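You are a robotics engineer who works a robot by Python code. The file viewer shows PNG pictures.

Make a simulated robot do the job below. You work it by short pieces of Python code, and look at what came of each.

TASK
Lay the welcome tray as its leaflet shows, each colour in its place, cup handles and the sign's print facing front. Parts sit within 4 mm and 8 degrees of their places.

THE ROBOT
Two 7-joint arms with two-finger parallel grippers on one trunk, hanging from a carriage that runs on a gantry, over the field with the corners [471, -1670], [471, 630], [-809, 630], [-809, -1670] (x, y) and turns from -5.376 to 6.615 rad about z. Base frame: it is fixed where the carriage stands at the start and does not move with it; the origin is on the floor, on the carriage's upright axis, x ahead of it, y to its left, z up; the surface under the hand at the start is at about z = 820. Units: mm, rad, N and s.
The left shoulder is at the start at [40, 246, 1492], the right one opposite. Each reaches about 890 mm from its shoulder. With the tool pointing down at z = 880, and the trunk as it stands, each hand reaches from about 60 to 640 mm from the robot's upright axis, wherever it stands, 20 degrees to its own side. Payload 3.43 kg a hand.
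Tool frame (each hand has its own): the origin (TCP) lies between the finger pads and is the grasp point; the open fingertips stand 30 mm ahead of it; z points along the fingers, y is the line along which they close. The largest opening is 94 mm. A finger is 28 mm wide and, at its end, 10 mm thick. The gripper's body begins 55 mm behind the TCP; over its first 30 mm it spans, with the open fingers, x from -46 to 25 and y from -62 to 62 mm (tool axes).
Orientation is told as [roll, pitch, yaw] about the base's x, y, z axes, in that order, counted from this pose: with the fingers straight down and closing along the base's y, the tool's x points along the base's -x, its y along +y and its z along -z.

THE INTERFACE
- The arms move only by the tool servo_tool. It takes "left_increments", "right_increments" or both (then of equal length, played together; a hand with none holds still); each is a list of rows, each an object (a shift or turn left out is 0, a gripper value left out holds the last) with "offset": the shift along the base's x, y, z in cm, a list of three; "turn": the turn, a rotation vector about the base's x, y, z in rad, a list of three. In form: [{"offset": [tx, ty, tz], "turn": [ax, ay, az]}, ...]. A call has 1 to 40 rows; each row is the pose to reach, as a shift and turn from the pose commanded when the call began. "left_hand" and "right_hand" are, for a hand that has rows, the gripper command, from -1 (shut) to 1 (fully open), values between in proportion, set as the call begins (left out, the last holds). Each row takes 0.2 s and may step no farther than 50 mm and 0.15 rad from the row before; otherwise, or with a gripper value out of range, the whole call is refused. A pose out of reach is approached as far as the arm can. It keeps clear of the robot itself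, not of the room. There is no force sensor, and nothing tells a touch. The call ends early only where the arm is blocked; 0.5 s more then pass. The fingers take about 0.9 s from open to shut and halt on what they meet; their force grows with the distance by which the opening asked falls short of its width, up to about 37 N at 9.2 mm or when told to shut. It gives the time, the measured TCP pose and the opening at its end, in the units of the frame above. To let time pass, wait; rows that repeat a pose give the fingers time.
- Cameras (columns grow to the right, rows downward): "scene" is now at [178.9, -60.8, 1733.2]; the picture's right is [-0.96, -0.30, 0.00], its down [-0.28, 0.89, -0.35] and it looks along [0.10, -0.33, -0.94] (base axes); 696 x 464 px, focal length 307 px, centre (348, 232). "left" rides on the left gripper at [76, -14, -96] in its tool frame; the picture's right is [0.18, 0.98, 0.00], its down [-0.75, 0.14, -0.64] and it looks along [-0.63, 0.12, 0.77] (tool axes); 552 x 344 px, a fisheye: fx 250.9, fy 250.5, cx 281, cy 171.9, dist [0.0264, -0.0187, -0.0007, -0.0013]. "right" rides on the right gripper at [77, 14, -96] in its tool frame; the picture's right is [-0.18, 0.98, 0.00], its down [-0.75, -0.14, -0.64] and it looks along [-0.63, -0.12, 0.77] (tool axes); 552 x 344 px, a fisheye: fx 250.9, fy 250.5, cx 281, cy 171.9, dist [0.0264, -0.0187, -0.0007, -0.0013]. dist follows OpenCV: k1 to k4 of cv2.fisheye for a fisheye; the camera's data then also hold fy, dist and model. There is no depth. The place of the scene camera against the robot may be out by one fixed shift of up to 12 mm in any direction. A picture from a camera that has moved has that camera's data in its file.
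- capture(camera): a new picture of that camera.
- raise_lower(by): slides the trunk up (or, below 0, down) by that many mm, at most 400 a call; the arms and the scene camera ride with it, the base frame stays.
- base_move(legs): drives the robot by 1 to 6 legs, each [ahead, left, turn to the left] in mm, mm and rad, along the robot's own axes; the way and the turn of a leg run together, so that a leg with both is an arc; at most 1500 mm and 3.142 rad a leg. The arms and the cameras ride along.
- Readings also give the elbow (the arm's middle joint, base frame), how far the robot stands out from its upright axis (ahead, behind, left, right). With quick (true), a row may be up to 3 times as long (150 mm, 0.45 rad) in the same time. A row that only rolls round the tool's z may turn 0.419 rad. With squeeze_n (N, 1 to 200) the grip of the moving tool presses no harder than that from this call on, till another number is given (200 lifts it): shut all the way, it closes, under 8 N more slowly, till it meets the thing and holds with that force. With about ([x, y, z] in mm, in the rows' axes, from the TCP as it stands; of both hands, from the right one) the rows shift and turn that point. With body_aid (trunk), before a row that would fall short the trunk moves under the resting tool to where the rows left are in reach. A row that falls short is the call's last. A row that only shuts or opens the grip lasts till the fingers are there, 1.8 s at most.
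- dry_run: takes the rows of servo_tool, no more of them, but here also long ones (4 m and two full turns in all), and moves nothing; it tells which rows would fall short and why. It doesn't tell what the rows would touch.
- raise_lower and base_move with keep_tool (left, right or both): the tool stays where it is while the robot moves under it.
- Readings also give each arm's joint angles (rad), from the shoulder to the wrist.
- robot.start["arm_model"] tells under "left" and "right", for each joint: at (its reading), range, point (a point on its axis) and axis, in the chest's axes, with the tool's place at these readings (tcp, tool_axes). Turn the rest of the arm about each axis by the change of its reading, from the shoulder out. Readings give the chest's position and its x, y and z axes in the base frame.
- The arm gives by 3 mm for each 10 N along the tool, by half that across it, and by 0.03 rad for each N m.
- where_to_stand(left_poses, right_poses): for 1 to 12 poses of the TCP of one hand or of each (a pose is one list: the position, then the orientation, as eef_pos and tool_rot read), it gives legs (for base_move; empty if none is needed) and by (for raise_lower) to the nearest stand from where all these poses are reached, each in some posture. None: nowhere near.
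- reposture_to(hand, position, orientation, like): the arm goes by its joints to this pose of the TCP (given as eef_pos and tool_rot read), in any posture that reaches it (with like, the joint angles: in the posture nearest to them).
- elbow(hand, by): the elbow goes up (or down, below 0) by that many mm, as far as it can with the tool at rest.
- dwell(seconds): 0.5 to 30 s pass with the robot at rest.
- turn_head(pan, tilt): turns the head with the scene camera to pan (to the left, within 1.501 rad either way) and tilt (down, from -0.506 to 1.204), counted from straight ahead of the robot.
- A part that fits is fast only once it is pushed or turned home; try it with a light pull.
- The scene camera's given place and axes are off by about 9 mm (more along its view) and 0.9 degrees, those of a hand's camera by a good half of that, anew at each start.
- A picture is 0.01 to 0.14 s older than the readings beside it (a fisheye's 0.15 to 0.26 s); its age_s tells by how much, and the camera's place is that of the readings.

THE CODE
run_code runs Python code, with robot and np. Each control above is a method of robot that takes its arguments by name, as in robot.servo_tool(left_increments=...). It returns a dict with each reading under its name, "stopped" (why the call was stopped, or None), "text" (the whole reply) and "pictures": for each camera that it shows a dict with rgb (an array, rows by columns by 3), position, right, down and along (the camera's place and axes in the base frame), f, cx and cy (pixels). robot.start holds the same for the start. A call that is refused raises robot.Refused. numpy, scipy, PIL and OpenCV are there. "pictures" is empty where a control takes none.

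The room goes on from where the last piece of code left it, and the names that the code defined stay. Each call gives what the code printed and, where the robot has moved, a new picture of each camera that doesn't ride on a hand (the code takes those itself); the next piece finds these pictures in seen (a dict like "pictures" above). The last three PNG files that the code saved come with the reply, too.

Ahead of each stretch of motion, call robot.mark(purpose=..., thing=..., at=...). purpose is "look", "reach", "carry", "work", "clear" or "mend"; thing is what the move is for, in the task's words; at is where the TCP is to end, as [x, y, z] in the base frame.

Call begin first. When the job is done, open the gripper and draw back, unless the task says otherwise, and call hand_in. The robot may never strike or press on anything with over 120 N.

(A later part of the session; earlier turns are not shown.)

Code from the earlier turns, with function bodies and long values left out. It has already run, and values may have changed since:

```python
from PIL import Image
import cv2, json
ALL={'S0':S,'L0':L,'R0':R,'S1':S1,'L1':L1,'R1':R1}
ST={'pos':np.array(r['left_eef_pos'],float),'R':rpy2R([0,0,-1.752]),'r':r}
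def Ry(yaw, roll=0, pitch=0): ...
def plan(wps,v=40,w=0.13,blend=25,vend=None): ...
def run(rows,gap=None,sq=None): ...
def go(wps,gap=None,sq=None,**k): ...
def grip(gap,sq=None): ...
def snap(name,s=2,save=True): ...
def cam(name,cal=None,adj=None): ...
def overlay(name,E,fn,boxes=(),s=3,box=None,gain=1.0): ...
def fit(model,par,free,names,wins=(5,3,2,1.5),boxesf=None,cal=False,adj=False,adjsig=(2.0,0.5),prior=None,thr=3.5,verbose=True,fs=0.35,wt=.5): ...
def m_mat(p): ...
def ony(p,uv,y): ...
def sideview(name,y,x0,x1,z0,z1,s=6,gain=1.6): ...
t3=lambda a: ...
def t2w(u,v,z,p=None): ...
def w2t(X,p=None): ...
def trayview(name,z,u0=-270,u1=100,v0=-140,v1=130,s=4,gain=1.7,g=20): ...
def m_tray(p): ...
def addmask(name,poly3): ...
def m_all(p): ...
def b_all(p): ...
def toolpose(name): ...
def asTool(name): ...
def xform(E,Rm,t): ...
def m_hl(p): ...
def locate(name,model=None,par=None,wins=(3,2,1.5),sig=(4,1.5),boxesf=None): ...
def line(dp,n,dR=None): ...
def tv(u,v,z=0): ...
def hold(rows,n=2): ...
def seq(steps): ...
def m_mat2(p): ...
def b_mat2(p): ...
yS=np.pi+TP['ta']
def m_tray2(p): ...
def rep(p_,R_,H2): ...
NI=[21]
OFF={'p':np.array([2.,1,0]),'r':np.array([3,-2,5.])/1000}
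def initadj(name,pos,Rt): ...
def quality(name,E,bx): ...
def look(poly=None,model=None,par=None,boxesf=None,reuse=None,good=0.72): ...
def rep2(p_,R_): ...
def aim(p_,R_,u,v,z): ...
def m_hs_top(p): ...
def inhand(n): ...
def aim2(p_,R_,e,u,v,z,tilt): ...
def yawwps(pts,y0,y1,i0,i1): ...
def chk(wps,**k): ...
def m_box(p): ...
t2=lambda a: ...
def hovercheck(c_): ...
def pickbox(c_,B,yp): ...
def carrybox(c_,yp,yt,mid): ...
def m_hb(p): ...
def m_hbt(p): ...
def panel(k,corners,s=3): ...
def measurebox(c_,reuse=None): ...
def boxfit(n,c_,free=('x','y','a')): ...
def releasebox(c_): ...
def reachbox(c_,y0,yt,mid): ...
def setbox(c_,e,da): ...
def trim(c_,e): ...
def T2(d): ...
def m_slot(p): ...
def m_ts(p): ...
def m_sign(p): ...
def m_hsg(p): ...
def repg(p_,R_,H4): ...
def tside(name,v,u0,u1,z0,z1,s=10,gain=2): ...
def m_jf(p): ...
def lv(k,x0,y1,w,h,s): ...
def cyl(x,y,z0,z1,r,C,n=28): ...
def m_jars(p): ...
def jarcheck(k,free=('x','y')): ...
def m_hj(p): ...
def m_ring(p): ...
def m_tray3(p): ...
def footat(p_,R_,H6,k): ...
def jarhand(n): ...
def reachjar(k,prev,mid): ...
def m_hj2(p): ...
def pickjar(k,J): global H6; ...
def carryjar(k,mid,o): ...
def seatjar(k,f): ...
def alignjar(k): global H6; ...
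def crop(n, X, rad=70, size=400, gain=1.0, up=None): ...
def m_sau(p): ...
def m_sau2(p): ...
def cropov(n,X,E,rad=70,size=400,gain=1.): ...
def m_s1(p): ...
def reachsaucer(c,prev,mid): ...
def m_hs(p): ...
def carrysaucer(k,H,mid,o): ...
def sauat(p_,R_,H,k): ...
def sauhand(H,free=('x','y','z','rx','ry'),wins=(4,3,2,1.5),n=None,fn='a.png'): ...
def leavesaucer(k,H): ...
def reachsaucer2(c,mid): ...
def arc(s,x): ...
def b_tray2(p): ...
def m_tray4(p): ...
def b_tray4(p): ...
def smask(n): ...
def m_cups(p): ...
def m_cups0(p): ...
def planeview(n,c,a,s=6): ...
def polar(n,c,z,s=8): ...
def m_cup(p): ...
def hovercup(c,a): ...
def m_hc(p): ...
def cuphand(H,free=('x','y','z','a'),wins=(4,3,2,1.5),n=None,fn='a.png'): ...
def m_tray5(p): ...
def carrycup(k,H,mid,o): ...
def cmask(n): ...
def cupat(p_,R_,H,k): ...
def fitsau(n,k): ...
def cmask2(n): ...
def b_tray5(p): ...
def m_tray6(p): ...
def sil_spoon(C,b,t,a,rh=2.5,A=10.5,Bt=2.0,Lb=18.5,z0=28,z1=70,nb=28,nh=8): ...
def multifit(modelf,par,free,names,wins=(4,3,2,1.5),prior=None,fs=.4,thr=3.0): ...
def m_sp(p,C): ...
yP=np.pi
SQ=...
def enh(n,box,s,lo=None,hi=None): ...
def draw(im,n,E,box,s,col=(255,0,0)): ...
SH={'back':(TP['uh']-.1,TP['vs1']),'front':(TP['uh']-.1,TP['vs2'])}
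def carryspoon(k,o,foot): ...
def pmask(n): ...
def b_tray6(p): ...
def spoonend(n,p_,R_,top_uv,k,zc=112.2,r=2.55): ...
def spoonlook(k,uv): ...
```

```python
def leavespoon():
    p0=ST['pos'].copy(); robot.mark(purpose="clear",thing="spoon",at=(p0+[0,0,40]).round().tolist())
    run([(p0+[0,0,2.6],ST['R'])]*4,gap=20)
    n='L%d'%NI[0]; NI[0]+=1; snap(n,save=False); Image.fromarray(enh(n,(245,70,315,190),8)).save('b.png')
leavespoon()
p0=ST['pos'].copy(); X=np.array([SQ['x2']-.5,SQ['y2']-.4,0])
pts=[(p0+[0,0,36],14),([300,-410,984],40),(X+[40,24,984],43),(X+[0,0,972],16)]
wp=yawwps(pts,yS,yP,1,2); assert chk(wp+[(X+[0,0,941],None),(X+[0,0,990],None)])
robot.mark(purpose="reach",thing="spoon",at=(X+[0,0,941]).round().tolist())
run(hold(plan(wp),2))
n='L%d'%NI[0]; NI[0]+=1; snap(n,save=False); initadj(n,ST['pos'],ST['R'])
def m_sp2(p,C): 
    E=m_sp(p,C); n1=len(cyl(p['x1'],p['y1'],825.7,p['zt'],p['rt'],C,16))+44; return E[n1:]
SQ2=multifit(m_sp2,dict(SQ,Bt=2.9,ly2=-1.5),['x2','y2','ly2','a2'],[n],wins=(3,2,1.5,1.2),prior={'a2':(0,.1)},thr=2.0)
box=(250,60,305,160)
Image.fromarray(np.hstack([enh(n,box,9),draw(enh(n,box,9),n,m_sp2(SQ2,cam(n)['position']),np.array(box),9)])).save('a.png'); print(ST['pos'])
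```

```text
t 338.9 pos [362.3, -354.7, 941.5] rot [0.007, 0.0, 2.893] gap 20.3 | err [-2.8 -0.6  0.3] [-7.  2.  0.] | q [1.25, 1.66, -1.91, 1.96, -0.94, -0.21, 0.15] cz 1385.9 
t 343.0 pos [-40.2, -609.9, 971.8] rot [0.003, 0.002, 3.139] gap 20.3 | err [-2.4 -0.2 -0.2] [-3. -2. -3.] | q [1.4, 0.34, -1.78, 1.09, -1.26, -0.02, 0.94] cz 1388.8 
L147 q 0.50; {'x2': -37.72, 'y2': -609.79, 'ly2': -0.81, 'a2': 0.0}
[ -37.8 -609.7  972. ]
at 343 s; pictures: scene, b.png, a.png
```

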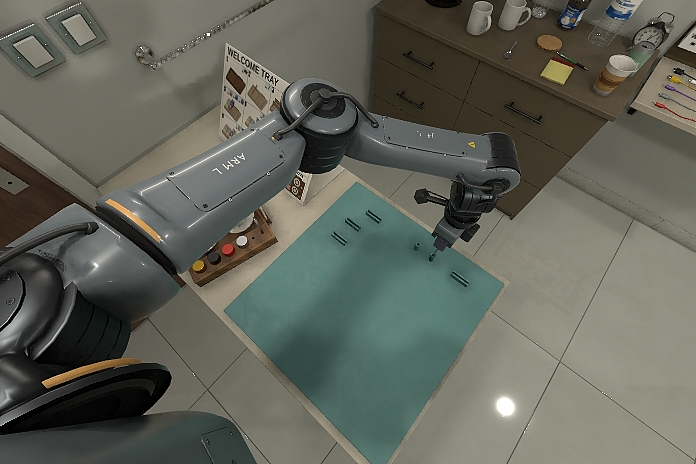

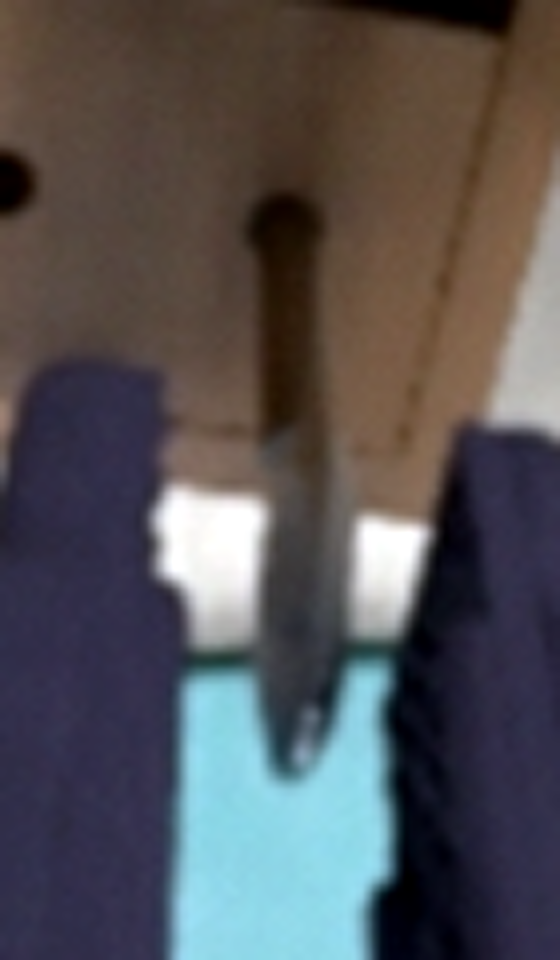

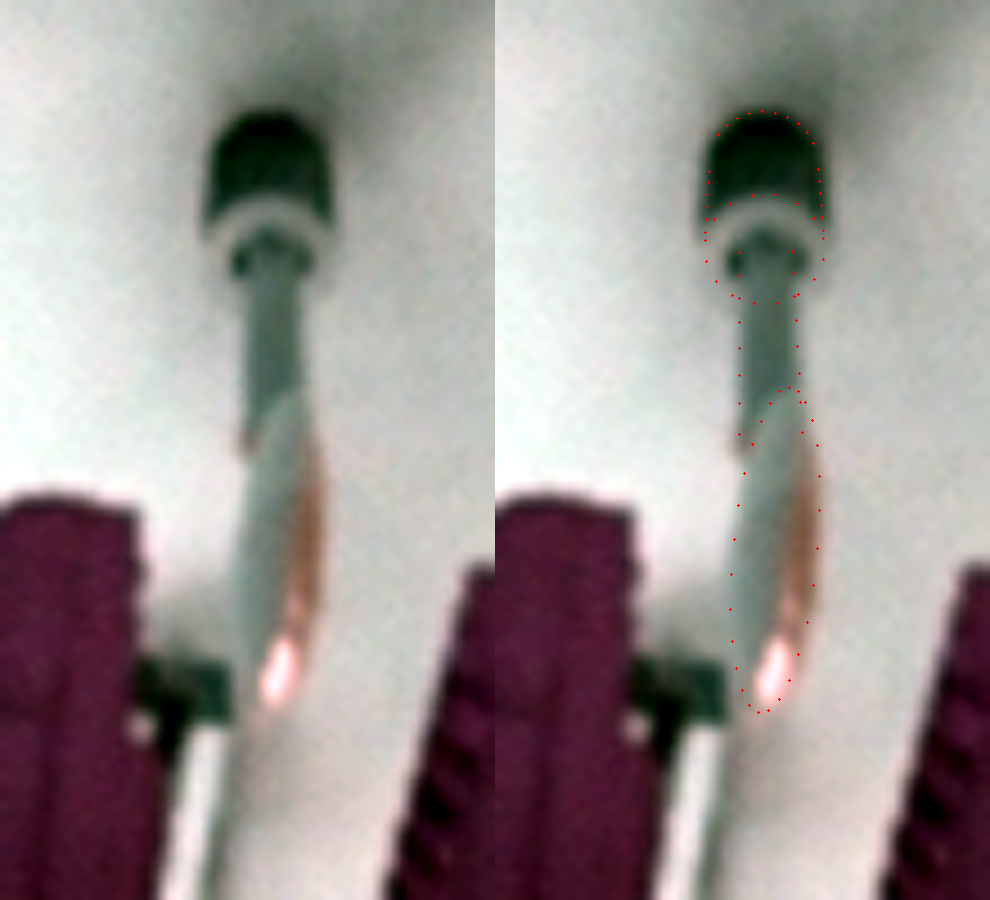

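```python
go([([SQ2['x2']-.8,SQ2['y2']-.2,941],None,14)])
grip(0,sq=25); assert 3.5<ST['r']['left_finger_gap']<6.5
n='L%d'%NI[0]; NI[0]+=1; snap(n,save=False)
k='front'; o=np.array([1.4,-.6,0])
robot.mark(purpose="carry",thing="spoon",at=t2w(*SH[k],942).round().tolist())
p0=ST['pos'].copy(); tg=t2w(*SH[k],0)-o-Ry(yS)@[1.2,0,0]
pts=[(p0+[0,0,40],13),(p0+[40,45,58],30),(tg+tv(-110,-6,1000),42),(tg+tv(-6,0,996),30),(tg+[0,0,972],14)]
wp=yawwps(pts,yP,yS,1,2); assert chk(wp+[(tg+[0,0,940],None)]); run(hold(plan(wp),2)); OFF['p']=o+[0,0,1]; OFF['r']=np.array([-.003,0,.003])
n,g=spoonlook('front',(279.6,85.3)); overlay(n,None,'b.png',s=5,box=(180,20,400,200),gain=1.3)
```

```text
t 344.3 pos [-39.4, -609.7, 941.3] rot [0.003, 0.002, 3.139] gap 20.3 | err [-0.9  0.3  0.3] [-3. -2. -3.] | q [1.35, 0.31, -1.8, 1.01, -1.21, -0.02, 0.9] cz 1388.8 
t 346.2 pos [-39.5, -609.7, 941.2] rot [0.003, 0.002, 3.139] gap 5.1 | err [-1.   0.3  0.2] [-3. -2. -3.] | q [1.35, 0.31, -1.8, 1.01, -1.21, -0.02, 0.9] cz 1388.8 
t 351.1 pos [369.4, -325.6, 971.9] rot [0.007, -0.001, 2.891] gap 5.1 | err [-2.7  0.4 -0.1] [-7.  3. -2.] | q [1.35, 1.8, -1.93, 2.06, -1.03, -0.21, 0.12] cz 1385.2 
L149 q 0.77 tool [ 373.7 -326.   971.7] rp [ 2.1 -2.9] yaw 2.8942 | -cmd [ 1.6 -0.1 -0.3] [-1.3  3.3  1.6]
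end in tool [  1.4  -0.1 112.2] uv [-221.2  -65.4] z low 856.9 off [-0.   0.4]
at 351 s; pictures: scene, a.png, b.png
```

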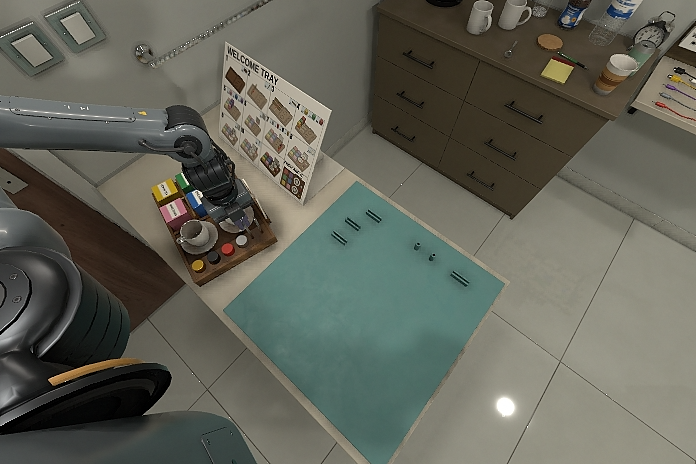

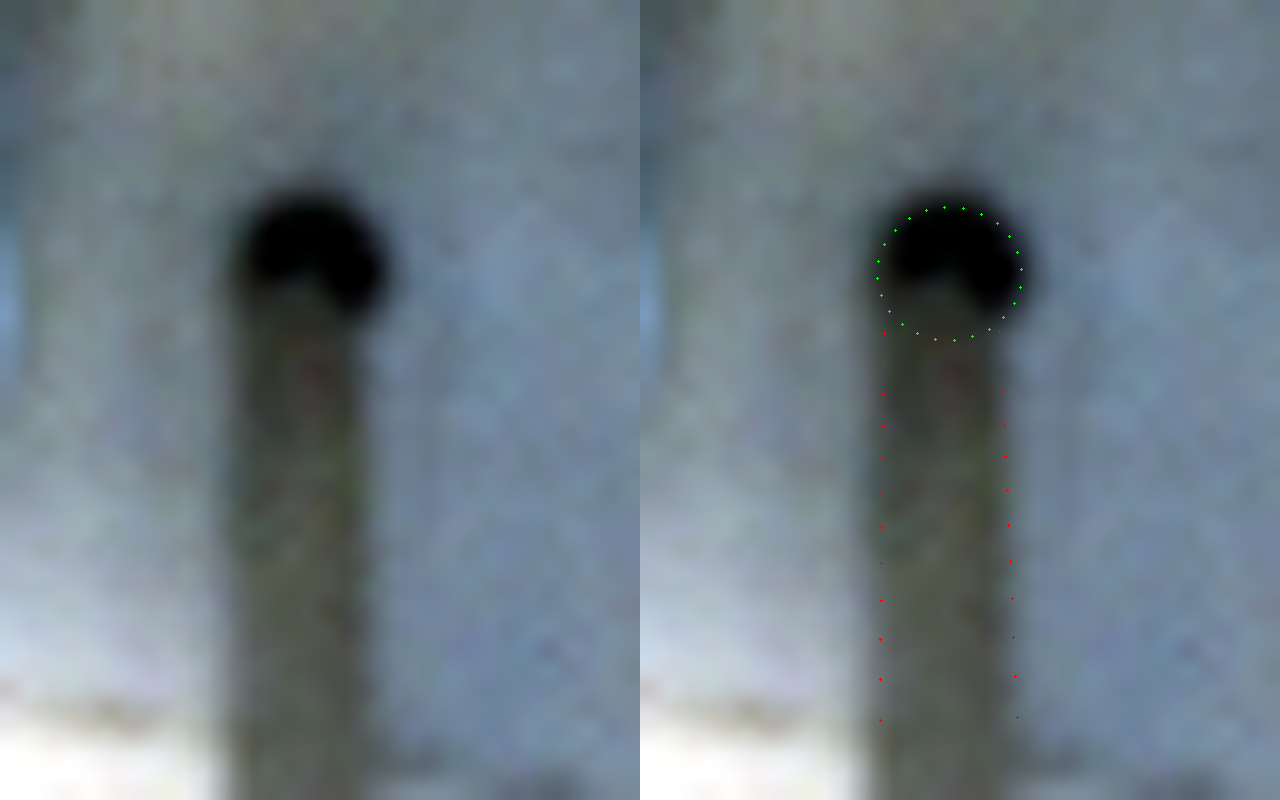

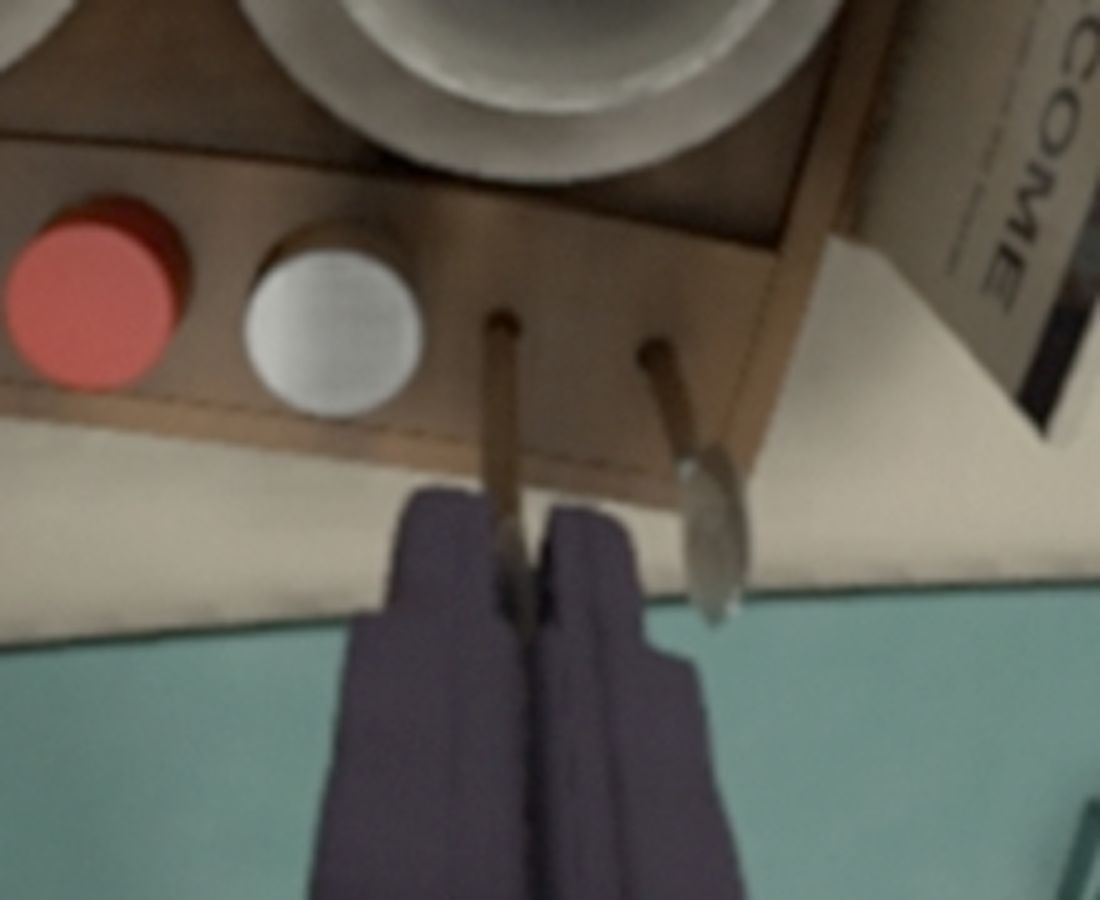

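```python
def m_tsp(k):
    def m(p,C):
        b=t2w(SH[k][0]-p['lu']*.12,SH[k][1]-p['lv']*.12,828); t=t2w(SH[k][0]+p['lu'],SH[k][1]+p['lv'],p['z'])
        return sil_spoon(C,b,t,tv(np.cos(p['a']),np.sin(p['a']),0),2.55,10.5,2.9,18.2,z0=32,z1=66)
    return m
PB=multifit(m_tsp('back'),dict(lu=0,lv=0,z=936.5,a=0),['lu','lv','a'],['L149'],wins=(4,3,2,1.5,1.2),thr=2.5)
box=(295,80,345,152); Image.fromarray(np.hstack([enh('L149',box,10),draw(enh('L149',box,10),'L149',m_tsp('back')(PB,cam('L149')['position']),np.array(box),10)])).save('b.png')
robot.mark(purpose="work",thing="spoon",at=t2w(*SH['front'],942).round().tolist())
run(hold(seq([(tv(0,-.4,-4),2),([0,0,-6],2)]),2))
n,g=spoonlook('front',(279.6,85.3))
```

```text
L149 q 0.64; {'lu': 0.03, 'lv': -0.72, 'a': 0.03}
t 352.4 pos [371.3, -327.0, 967.1] rot [0.007, 0.002, 2.893] gap 5.1 | err [-0.7 -0.6  5.1] [-7. -0.  0.] | q [1.34, 1.79, -1.94, 2.05, -1.01, -0.22, 0.12] cz 1386.0 
L150 q 0.80 tool [ 375.4 -327.7  966.9] rp [ 5.  -0.3] yaw 2.8972 | -cmd [ 3.4 -1.4  4.9] [-4.8  1.5  4.6]
end in tool [  1.4  -0.1 112.2] uv [-218.8  -66.9] z low 852.2 off [ 2.4 -1.1]
at 352 s; pictures: scene, b.png, a.png
```

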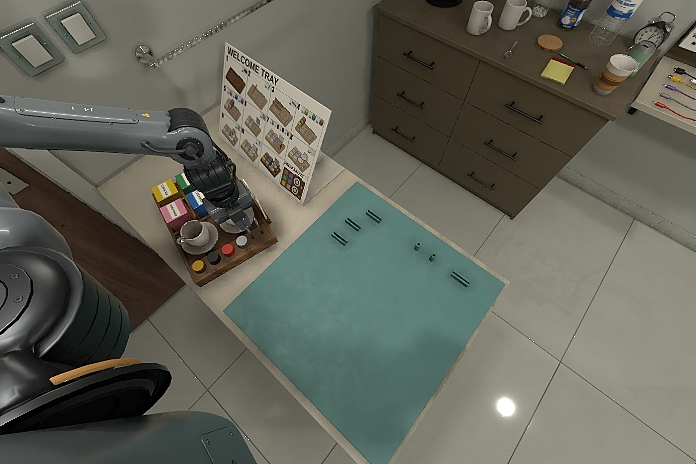

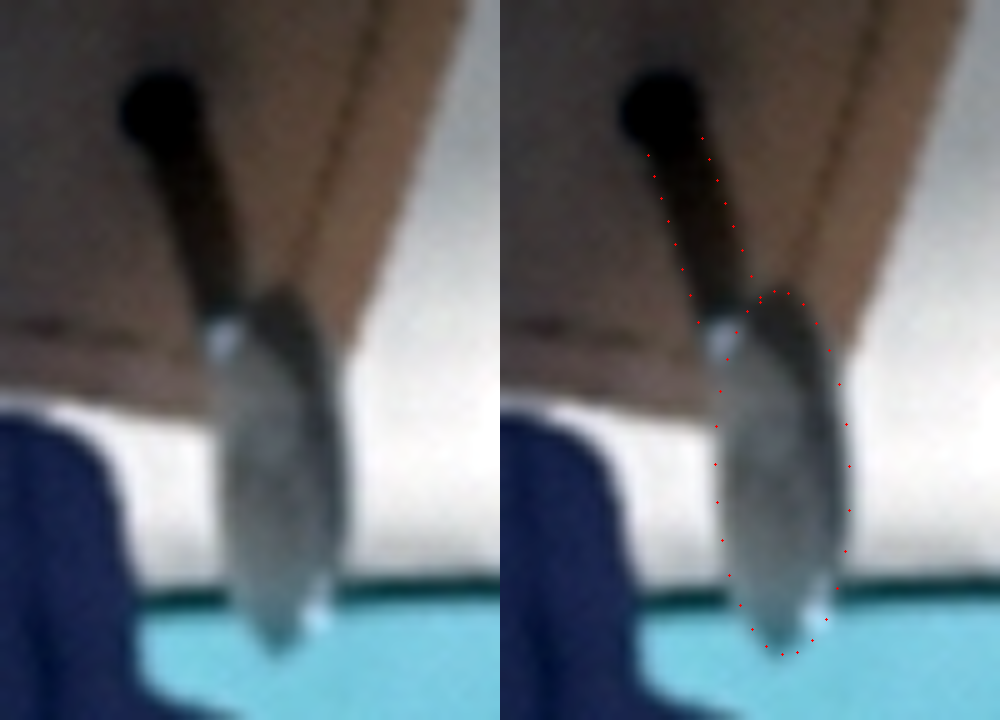

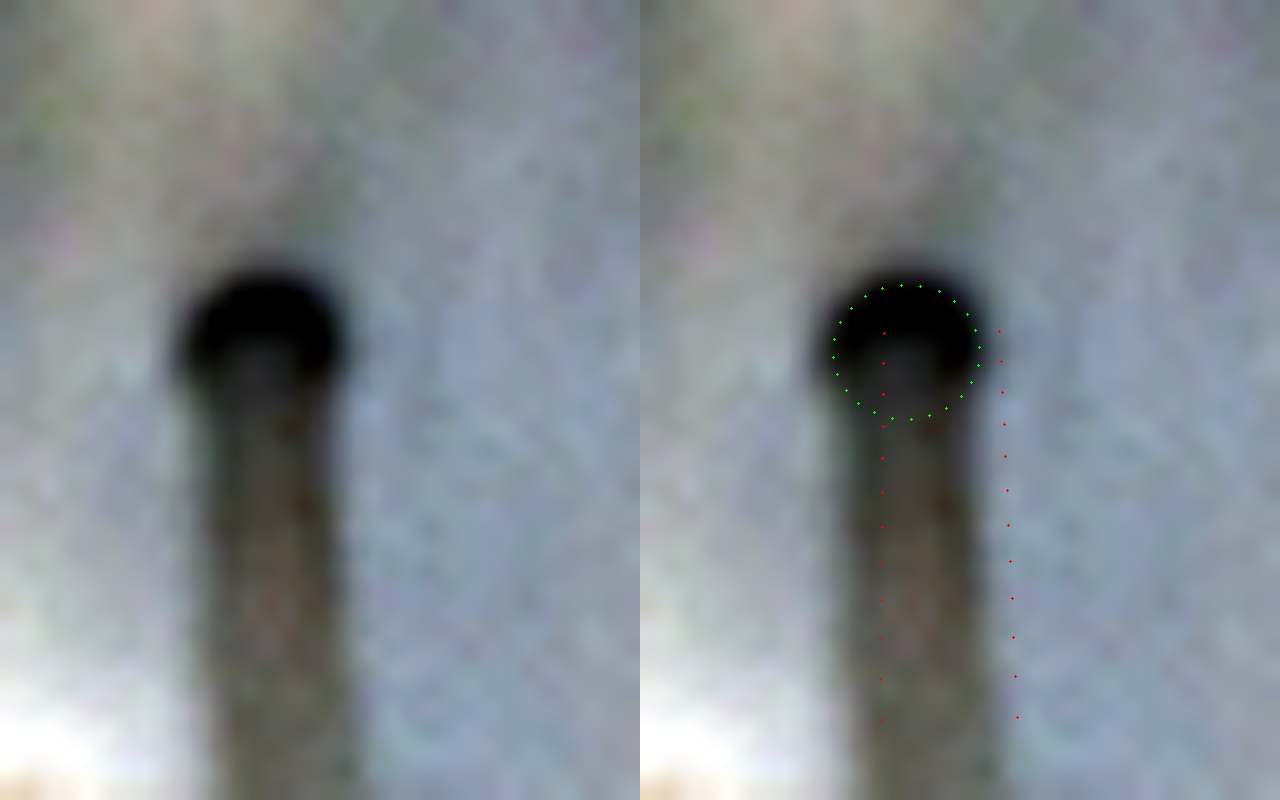

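```python
robot.mark(purpose="mend",thing="spoon",at=(ST['pos']+[0,0,7.3]).round().tolist())
run(hold(seq([([0,0,7.3],2)]),2))
n,g=spoonlook('front',(279.6,85.3))
def strip(names,box=(268,76,292,104),s=14):
    out=[]
    for n in names:
        a=ALL[n]['rgb'][box[1]:box[3],box[0]:box[2]].astype(float).mean(2); a=np.clip(a/np.percentile(a,90),0,1)**.7*255
        im=cv2.cvtColor(cv2.resize(a.astype(np.uint8),None,fx=s,fy=s,interpolation=cv2.INTER_CUBIC),cv2.COLOR_GRAY2RGB)
        for v in range(box[1],box[3],2):
            cv2.putText(im,str(v),(0,int((v-box[1]+.5)*s)+4),0,.35,(255,255,0),1)
            for u in range(box[0],box[2],2): cv2.circle(im,(int((u-box[0]+.5)*s),int((v-box[1]+.5)*s)),1,(255,0,0) if u==280 else (255,255,0),-1)
        out.append(im)
    return np.hstack(out)
Image.fromarray(strip(['L142','L149','L150',n])).save('b.png')
```

```text
t 353.3 pos [369.6, -325.9, 969.7] rot [0.005, -0.004, 2.894] gap 5.1 | err [-2.4  0.5  0.4] [-4.  5.  1.] | q [1.35, 1.8, -1.93, 2.06, -1.02, -0.21, 0.12] cz 1385.5 
L151 q 0.80 tool [ 373.8 -326.7  969.6] rp [ 4.  -2.5] yaw 2.8957 | -cmd [ 1.8 -0.4  0.3] [-3.2  3.4  3.1]
end in tool [  1.4  -0.1 112.2] uv [-220.9  -66.3] z low 854.9 off [ 0.3 -0.5]
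at 353 s; pictures: scene, a.png, b.png
```

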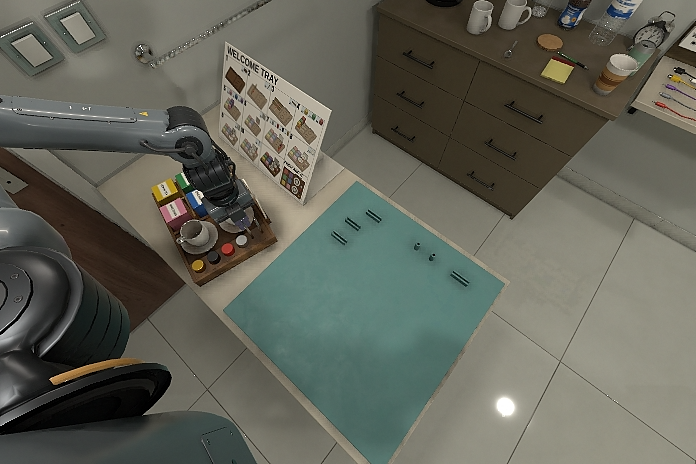

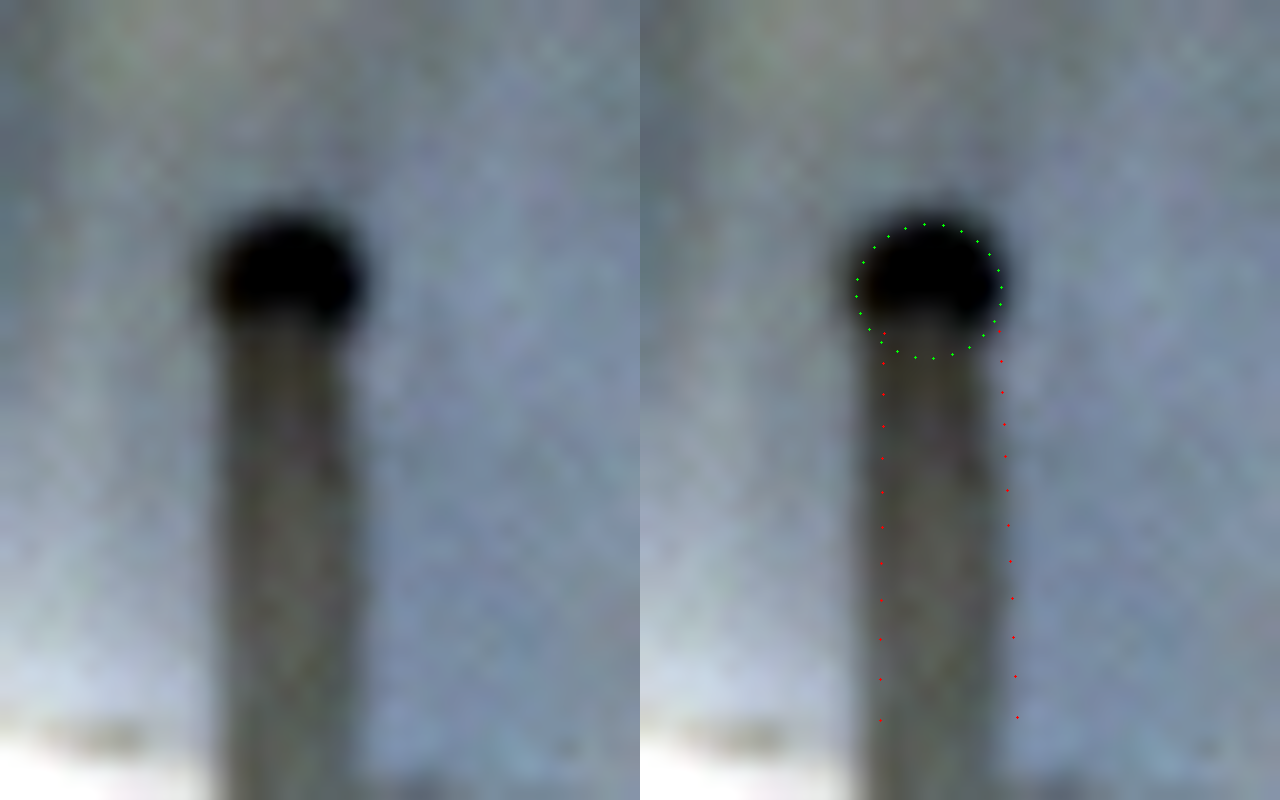

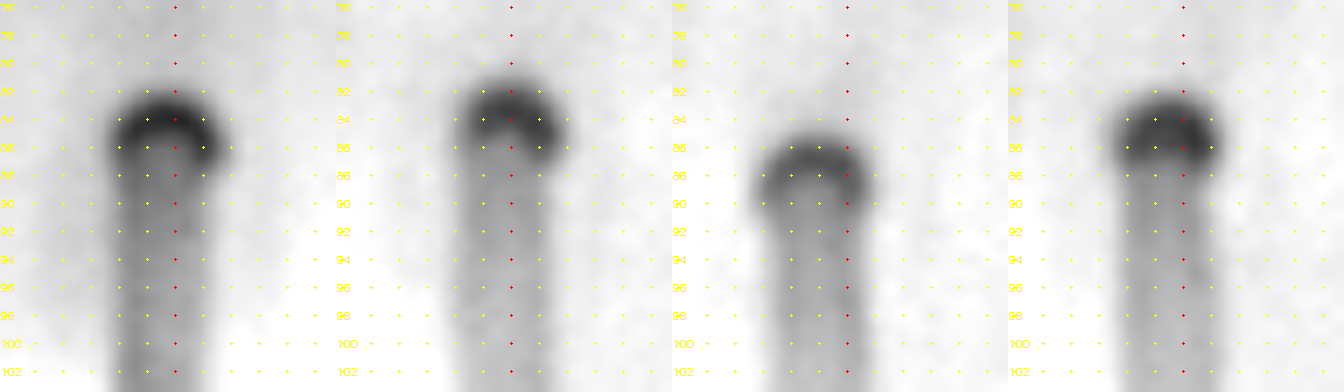

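```python
run(hold(seq([(tv(1.7,0,-.7),2)]),2))
n,g=spoonlook('front',(279.0,86.8))
Image.fromarray(strip(['L142','L150','L151',n])).save('b.png')
```

```text
t 354.2 pos [371.8, -326.5, 969.7] rot [0.005, -0.004, 2.894] gap 5.1 | err [-1.8  0.3  1.1] [-4.  5.  1.] | q [1.34, 1.8, -1.93, 2.05, -1.02, -0.21, 0.12] cz 1385.6 
L152 q 0.78 tool [ 374.9 -327.   969.4] rp [ 3.  -2.1] yaw 2.8948 | -cmd [ 1.3 -0.2  0.8] [-2.4  2.8  2.2]
end in tool [ -0.1  -0.3 112.2] uv [-221.2  -65.9] z low 854.7 off [-0.  -0.1]
at 354 s; pictures: scene, a.png, b.png
```

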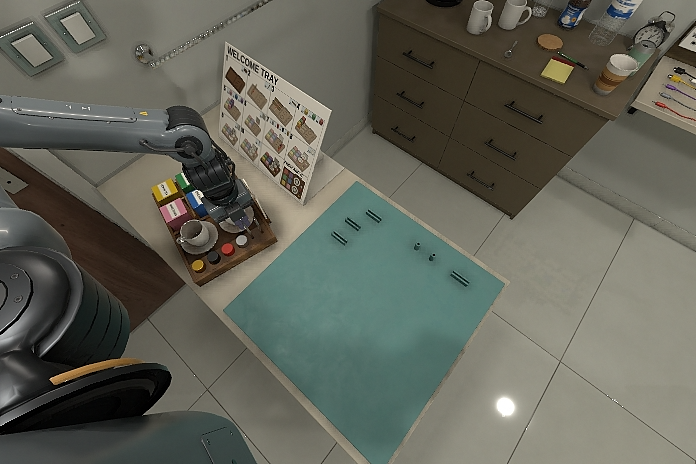

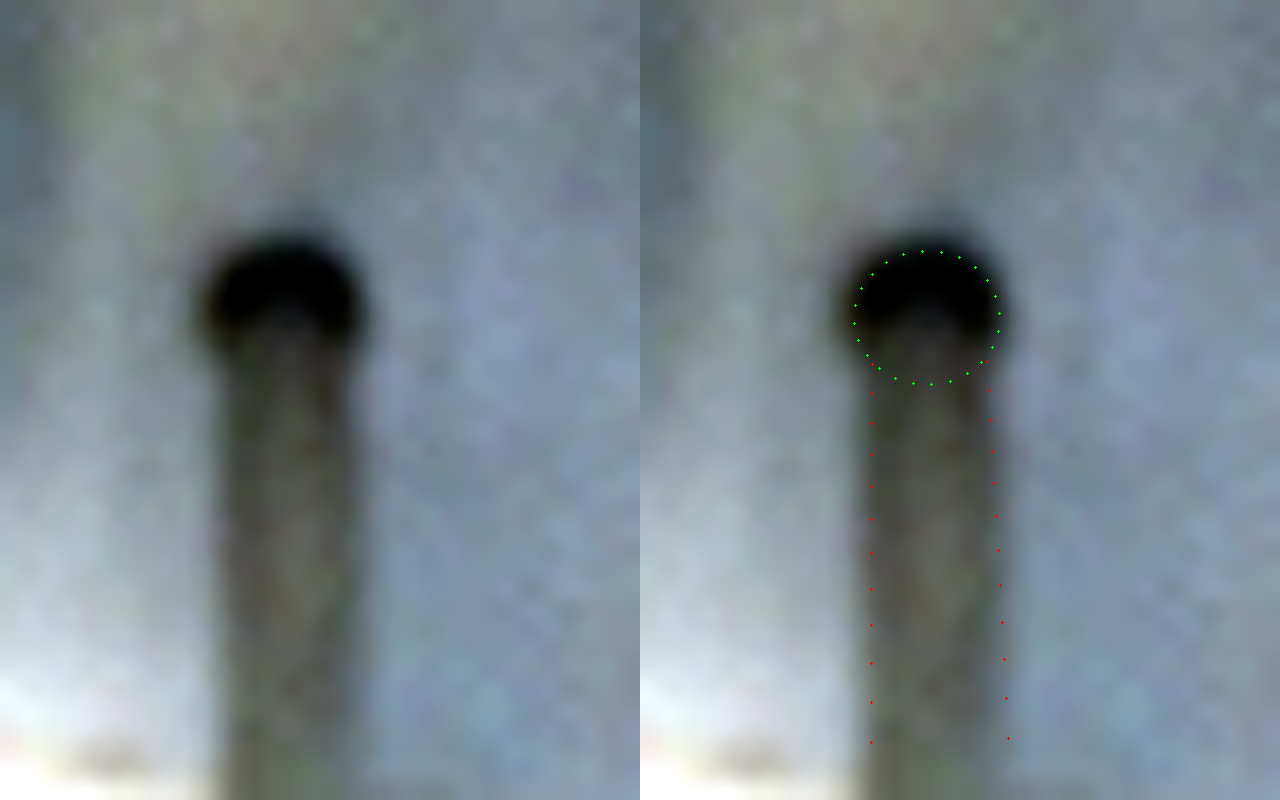

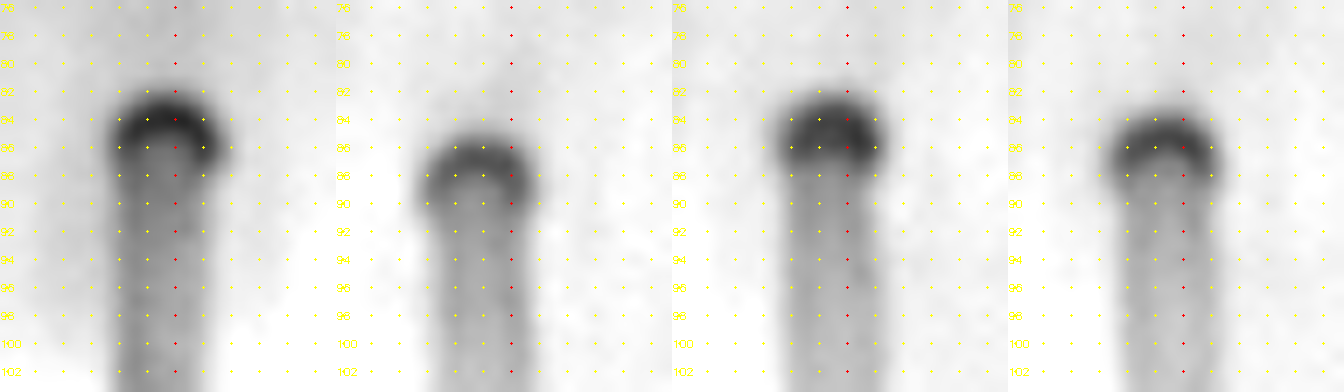

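```python
robot.mark(purpose="work",thing="spoon",at=t2w(*SH['front'],942).round().tolist())
run(hold(seq([(tv(.6,.1,-1.2),1),([0,0,-4.5],3)]),2))
n,g=spoonlook('front',(279.0,86.8))
Image.fromarray(strip(['L143','L150','L152',n])).save('b.png')
```

```text
t 355.5 pos [372.1, -326.0, 964.0] rot [0.005, -0.004, 2.894] gap 5.1 | err [-2.1  0.8  1.1] [-4.  5.  1.] | q [1.34, 1.79, -1.94, 2.04, -1.0, -0.21, 0.11] cz 1385.6 
L153 q 0.79 tool [ 375.2 -326.8  963.9] rp [ 3.  -2.8] yaw 2.8953 | -cmd [1.  0.1 1. ] [-2.2  3.5  2.7]
end in tool [ -0.1  -0.3 112.2] uv [-221.1  -65.6] z low 849.2 off [0.1 0.2]
at 356 s; pictures: scene, a.png, b.png
```

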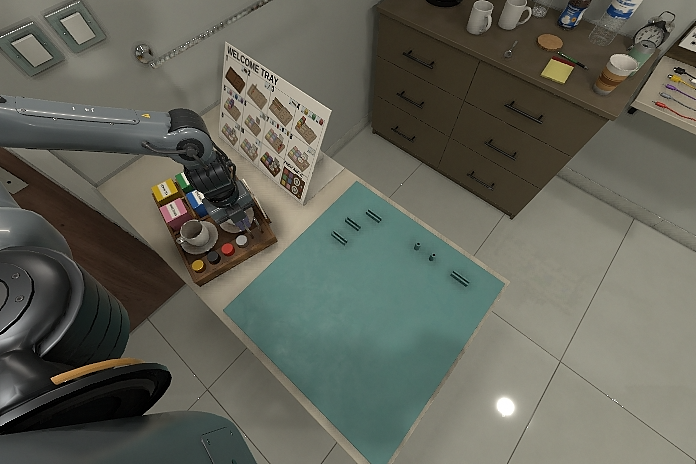

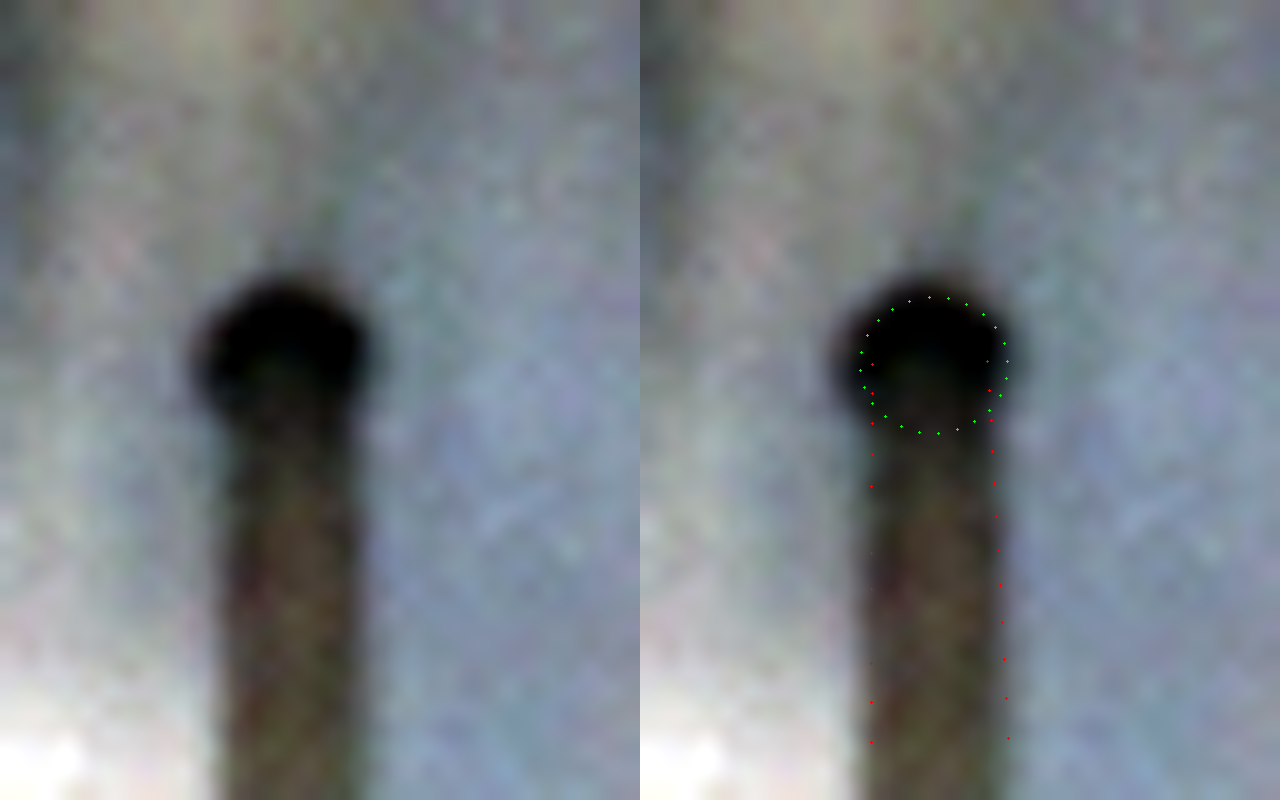

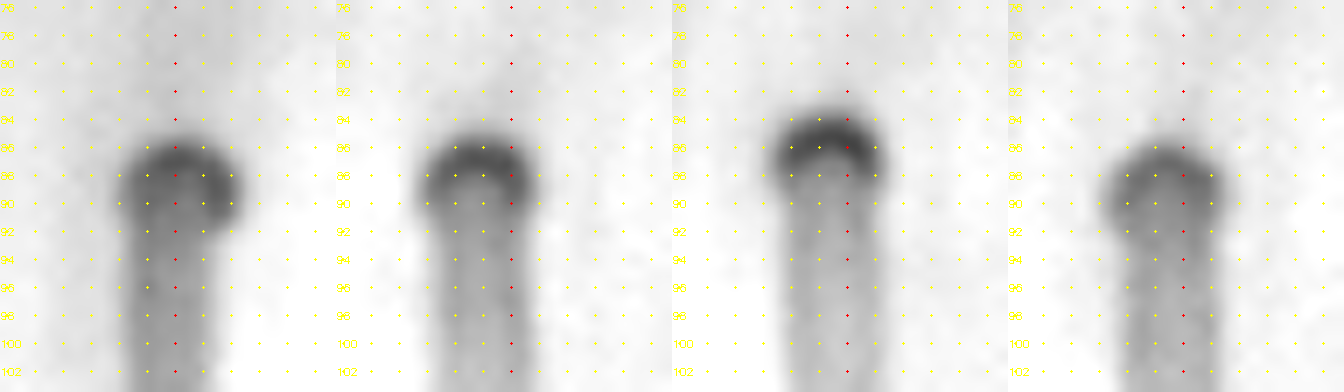

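```python
run(hold(seq([(tv(-.2,0,-16),3),([0,0,-6.8],2)]),2))
n,g=spoonlook('front',(279.0,86.8)); overlay(n,None,'b.png',s=5,box=(180,20,400,200),gain=1.3)
```

```text
t 357.0 pos [371.7, -327.2, 940.7] rot [0.005, -0.004, 2.894] gap 5.1 | err [-2.4 -0.4  0.6] [-4.  5.  1.] | q [1.3, 1.74, -1.99, 2.0, -0.91, -0.22, 0.1] cz 1385.6 
L154 q 0.80 tool [ 375.4 -327.4  940.7] rp [ 3.7 -3.6] yaw 2.8961 | -cmd [ 1.4 -0.7  0.6] [-2.8  4.4  3.5]
end in tool [ -0.1  -0.3 112.2] uv [-220.8  -66.3] z low 825.9 off [ 0.4 -0.5]
at 357 s; pictures: scene, a.png, b.png
```

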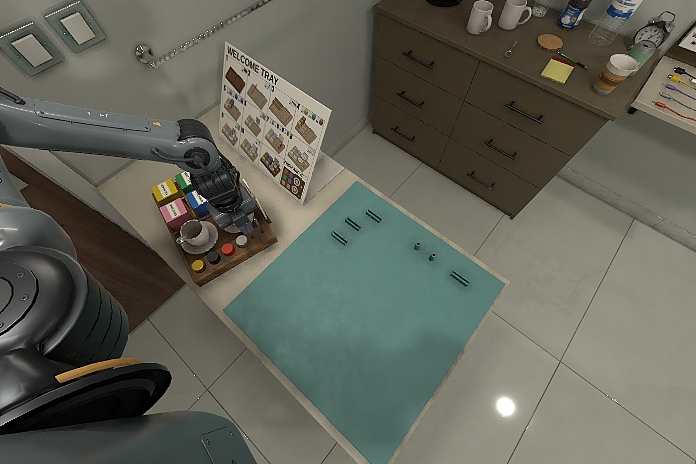

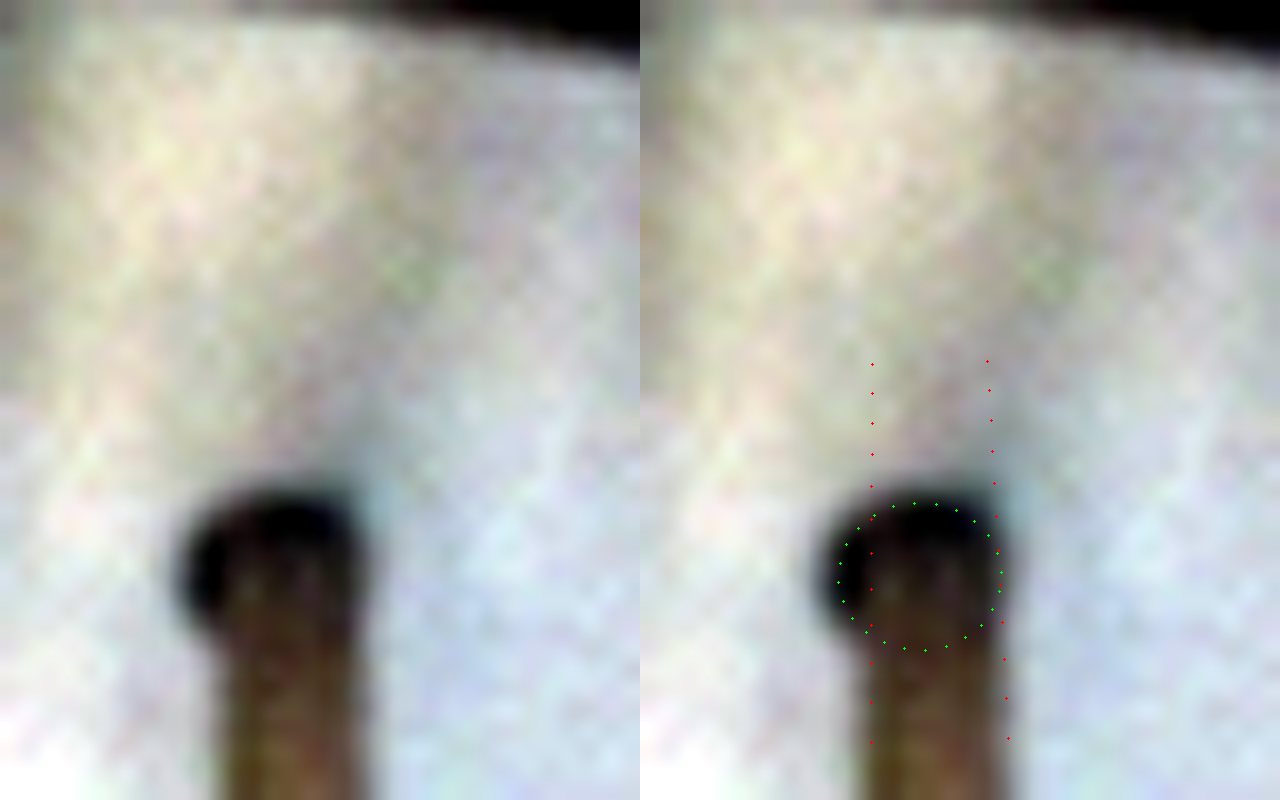

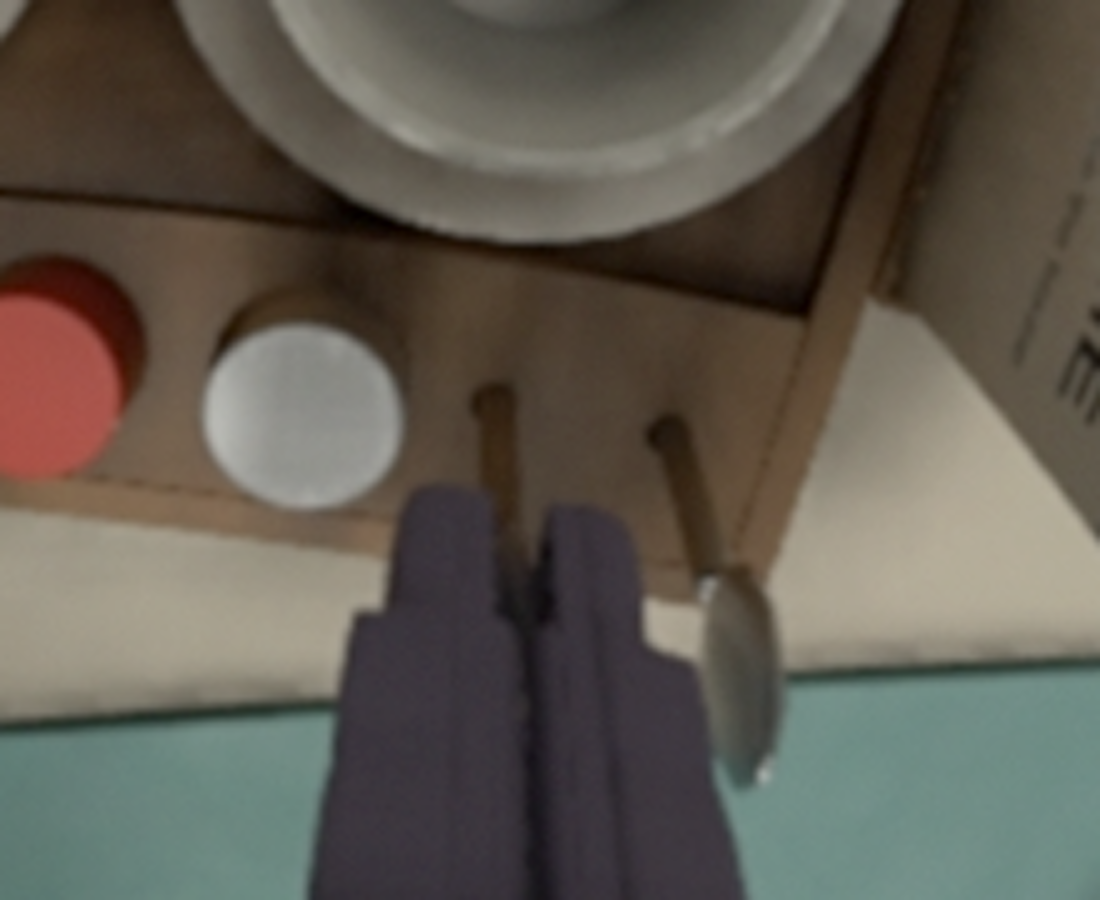

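```python
for nn in ['L149','L151','L152','L153','L154']: pass
PB2=multifit(m_tsp('back'),PB,['lu','lv','a','z'],['L149','L153','L154'],wins=(3,2,1.5,1.2),thr=2.5)
run(hold(seq([([0,0,-2],1)]),2))
n,g=spoonlook('front',(279.0,86.8))
```

```text
L149 q 0.61; L153 q 0.62; L154 q 0.57; {'lu': 1.01, 'lv': -0.33, 'a': 0.04, 'z': 937.6}
t 357.7 pos [372.0, -327.6, 940.5] rot [0.005, -0.004, 2.894] gap 5.1 | err [-2.1 -0.8  2.4] [-4.  5.  1.] | q [1.3, 1.74, -1.99, 2.0, -0.91, -0.22, 0.1] cz 1385.6 
L155 q 0.76 tool [ 375.7 -327.8  940.5] rp [ 4.1 -3. ] yaw 2.8962 | -cmd [ 1.6 -1.   2.4] [-3.3  4.   3.6]
end in tool [ -0.1  -0.3 112.2] uv [-220.4  -66.6] z low 825.7 off [ 0.8 -0.8]
at 358 s; pictures: scene, a.png
```

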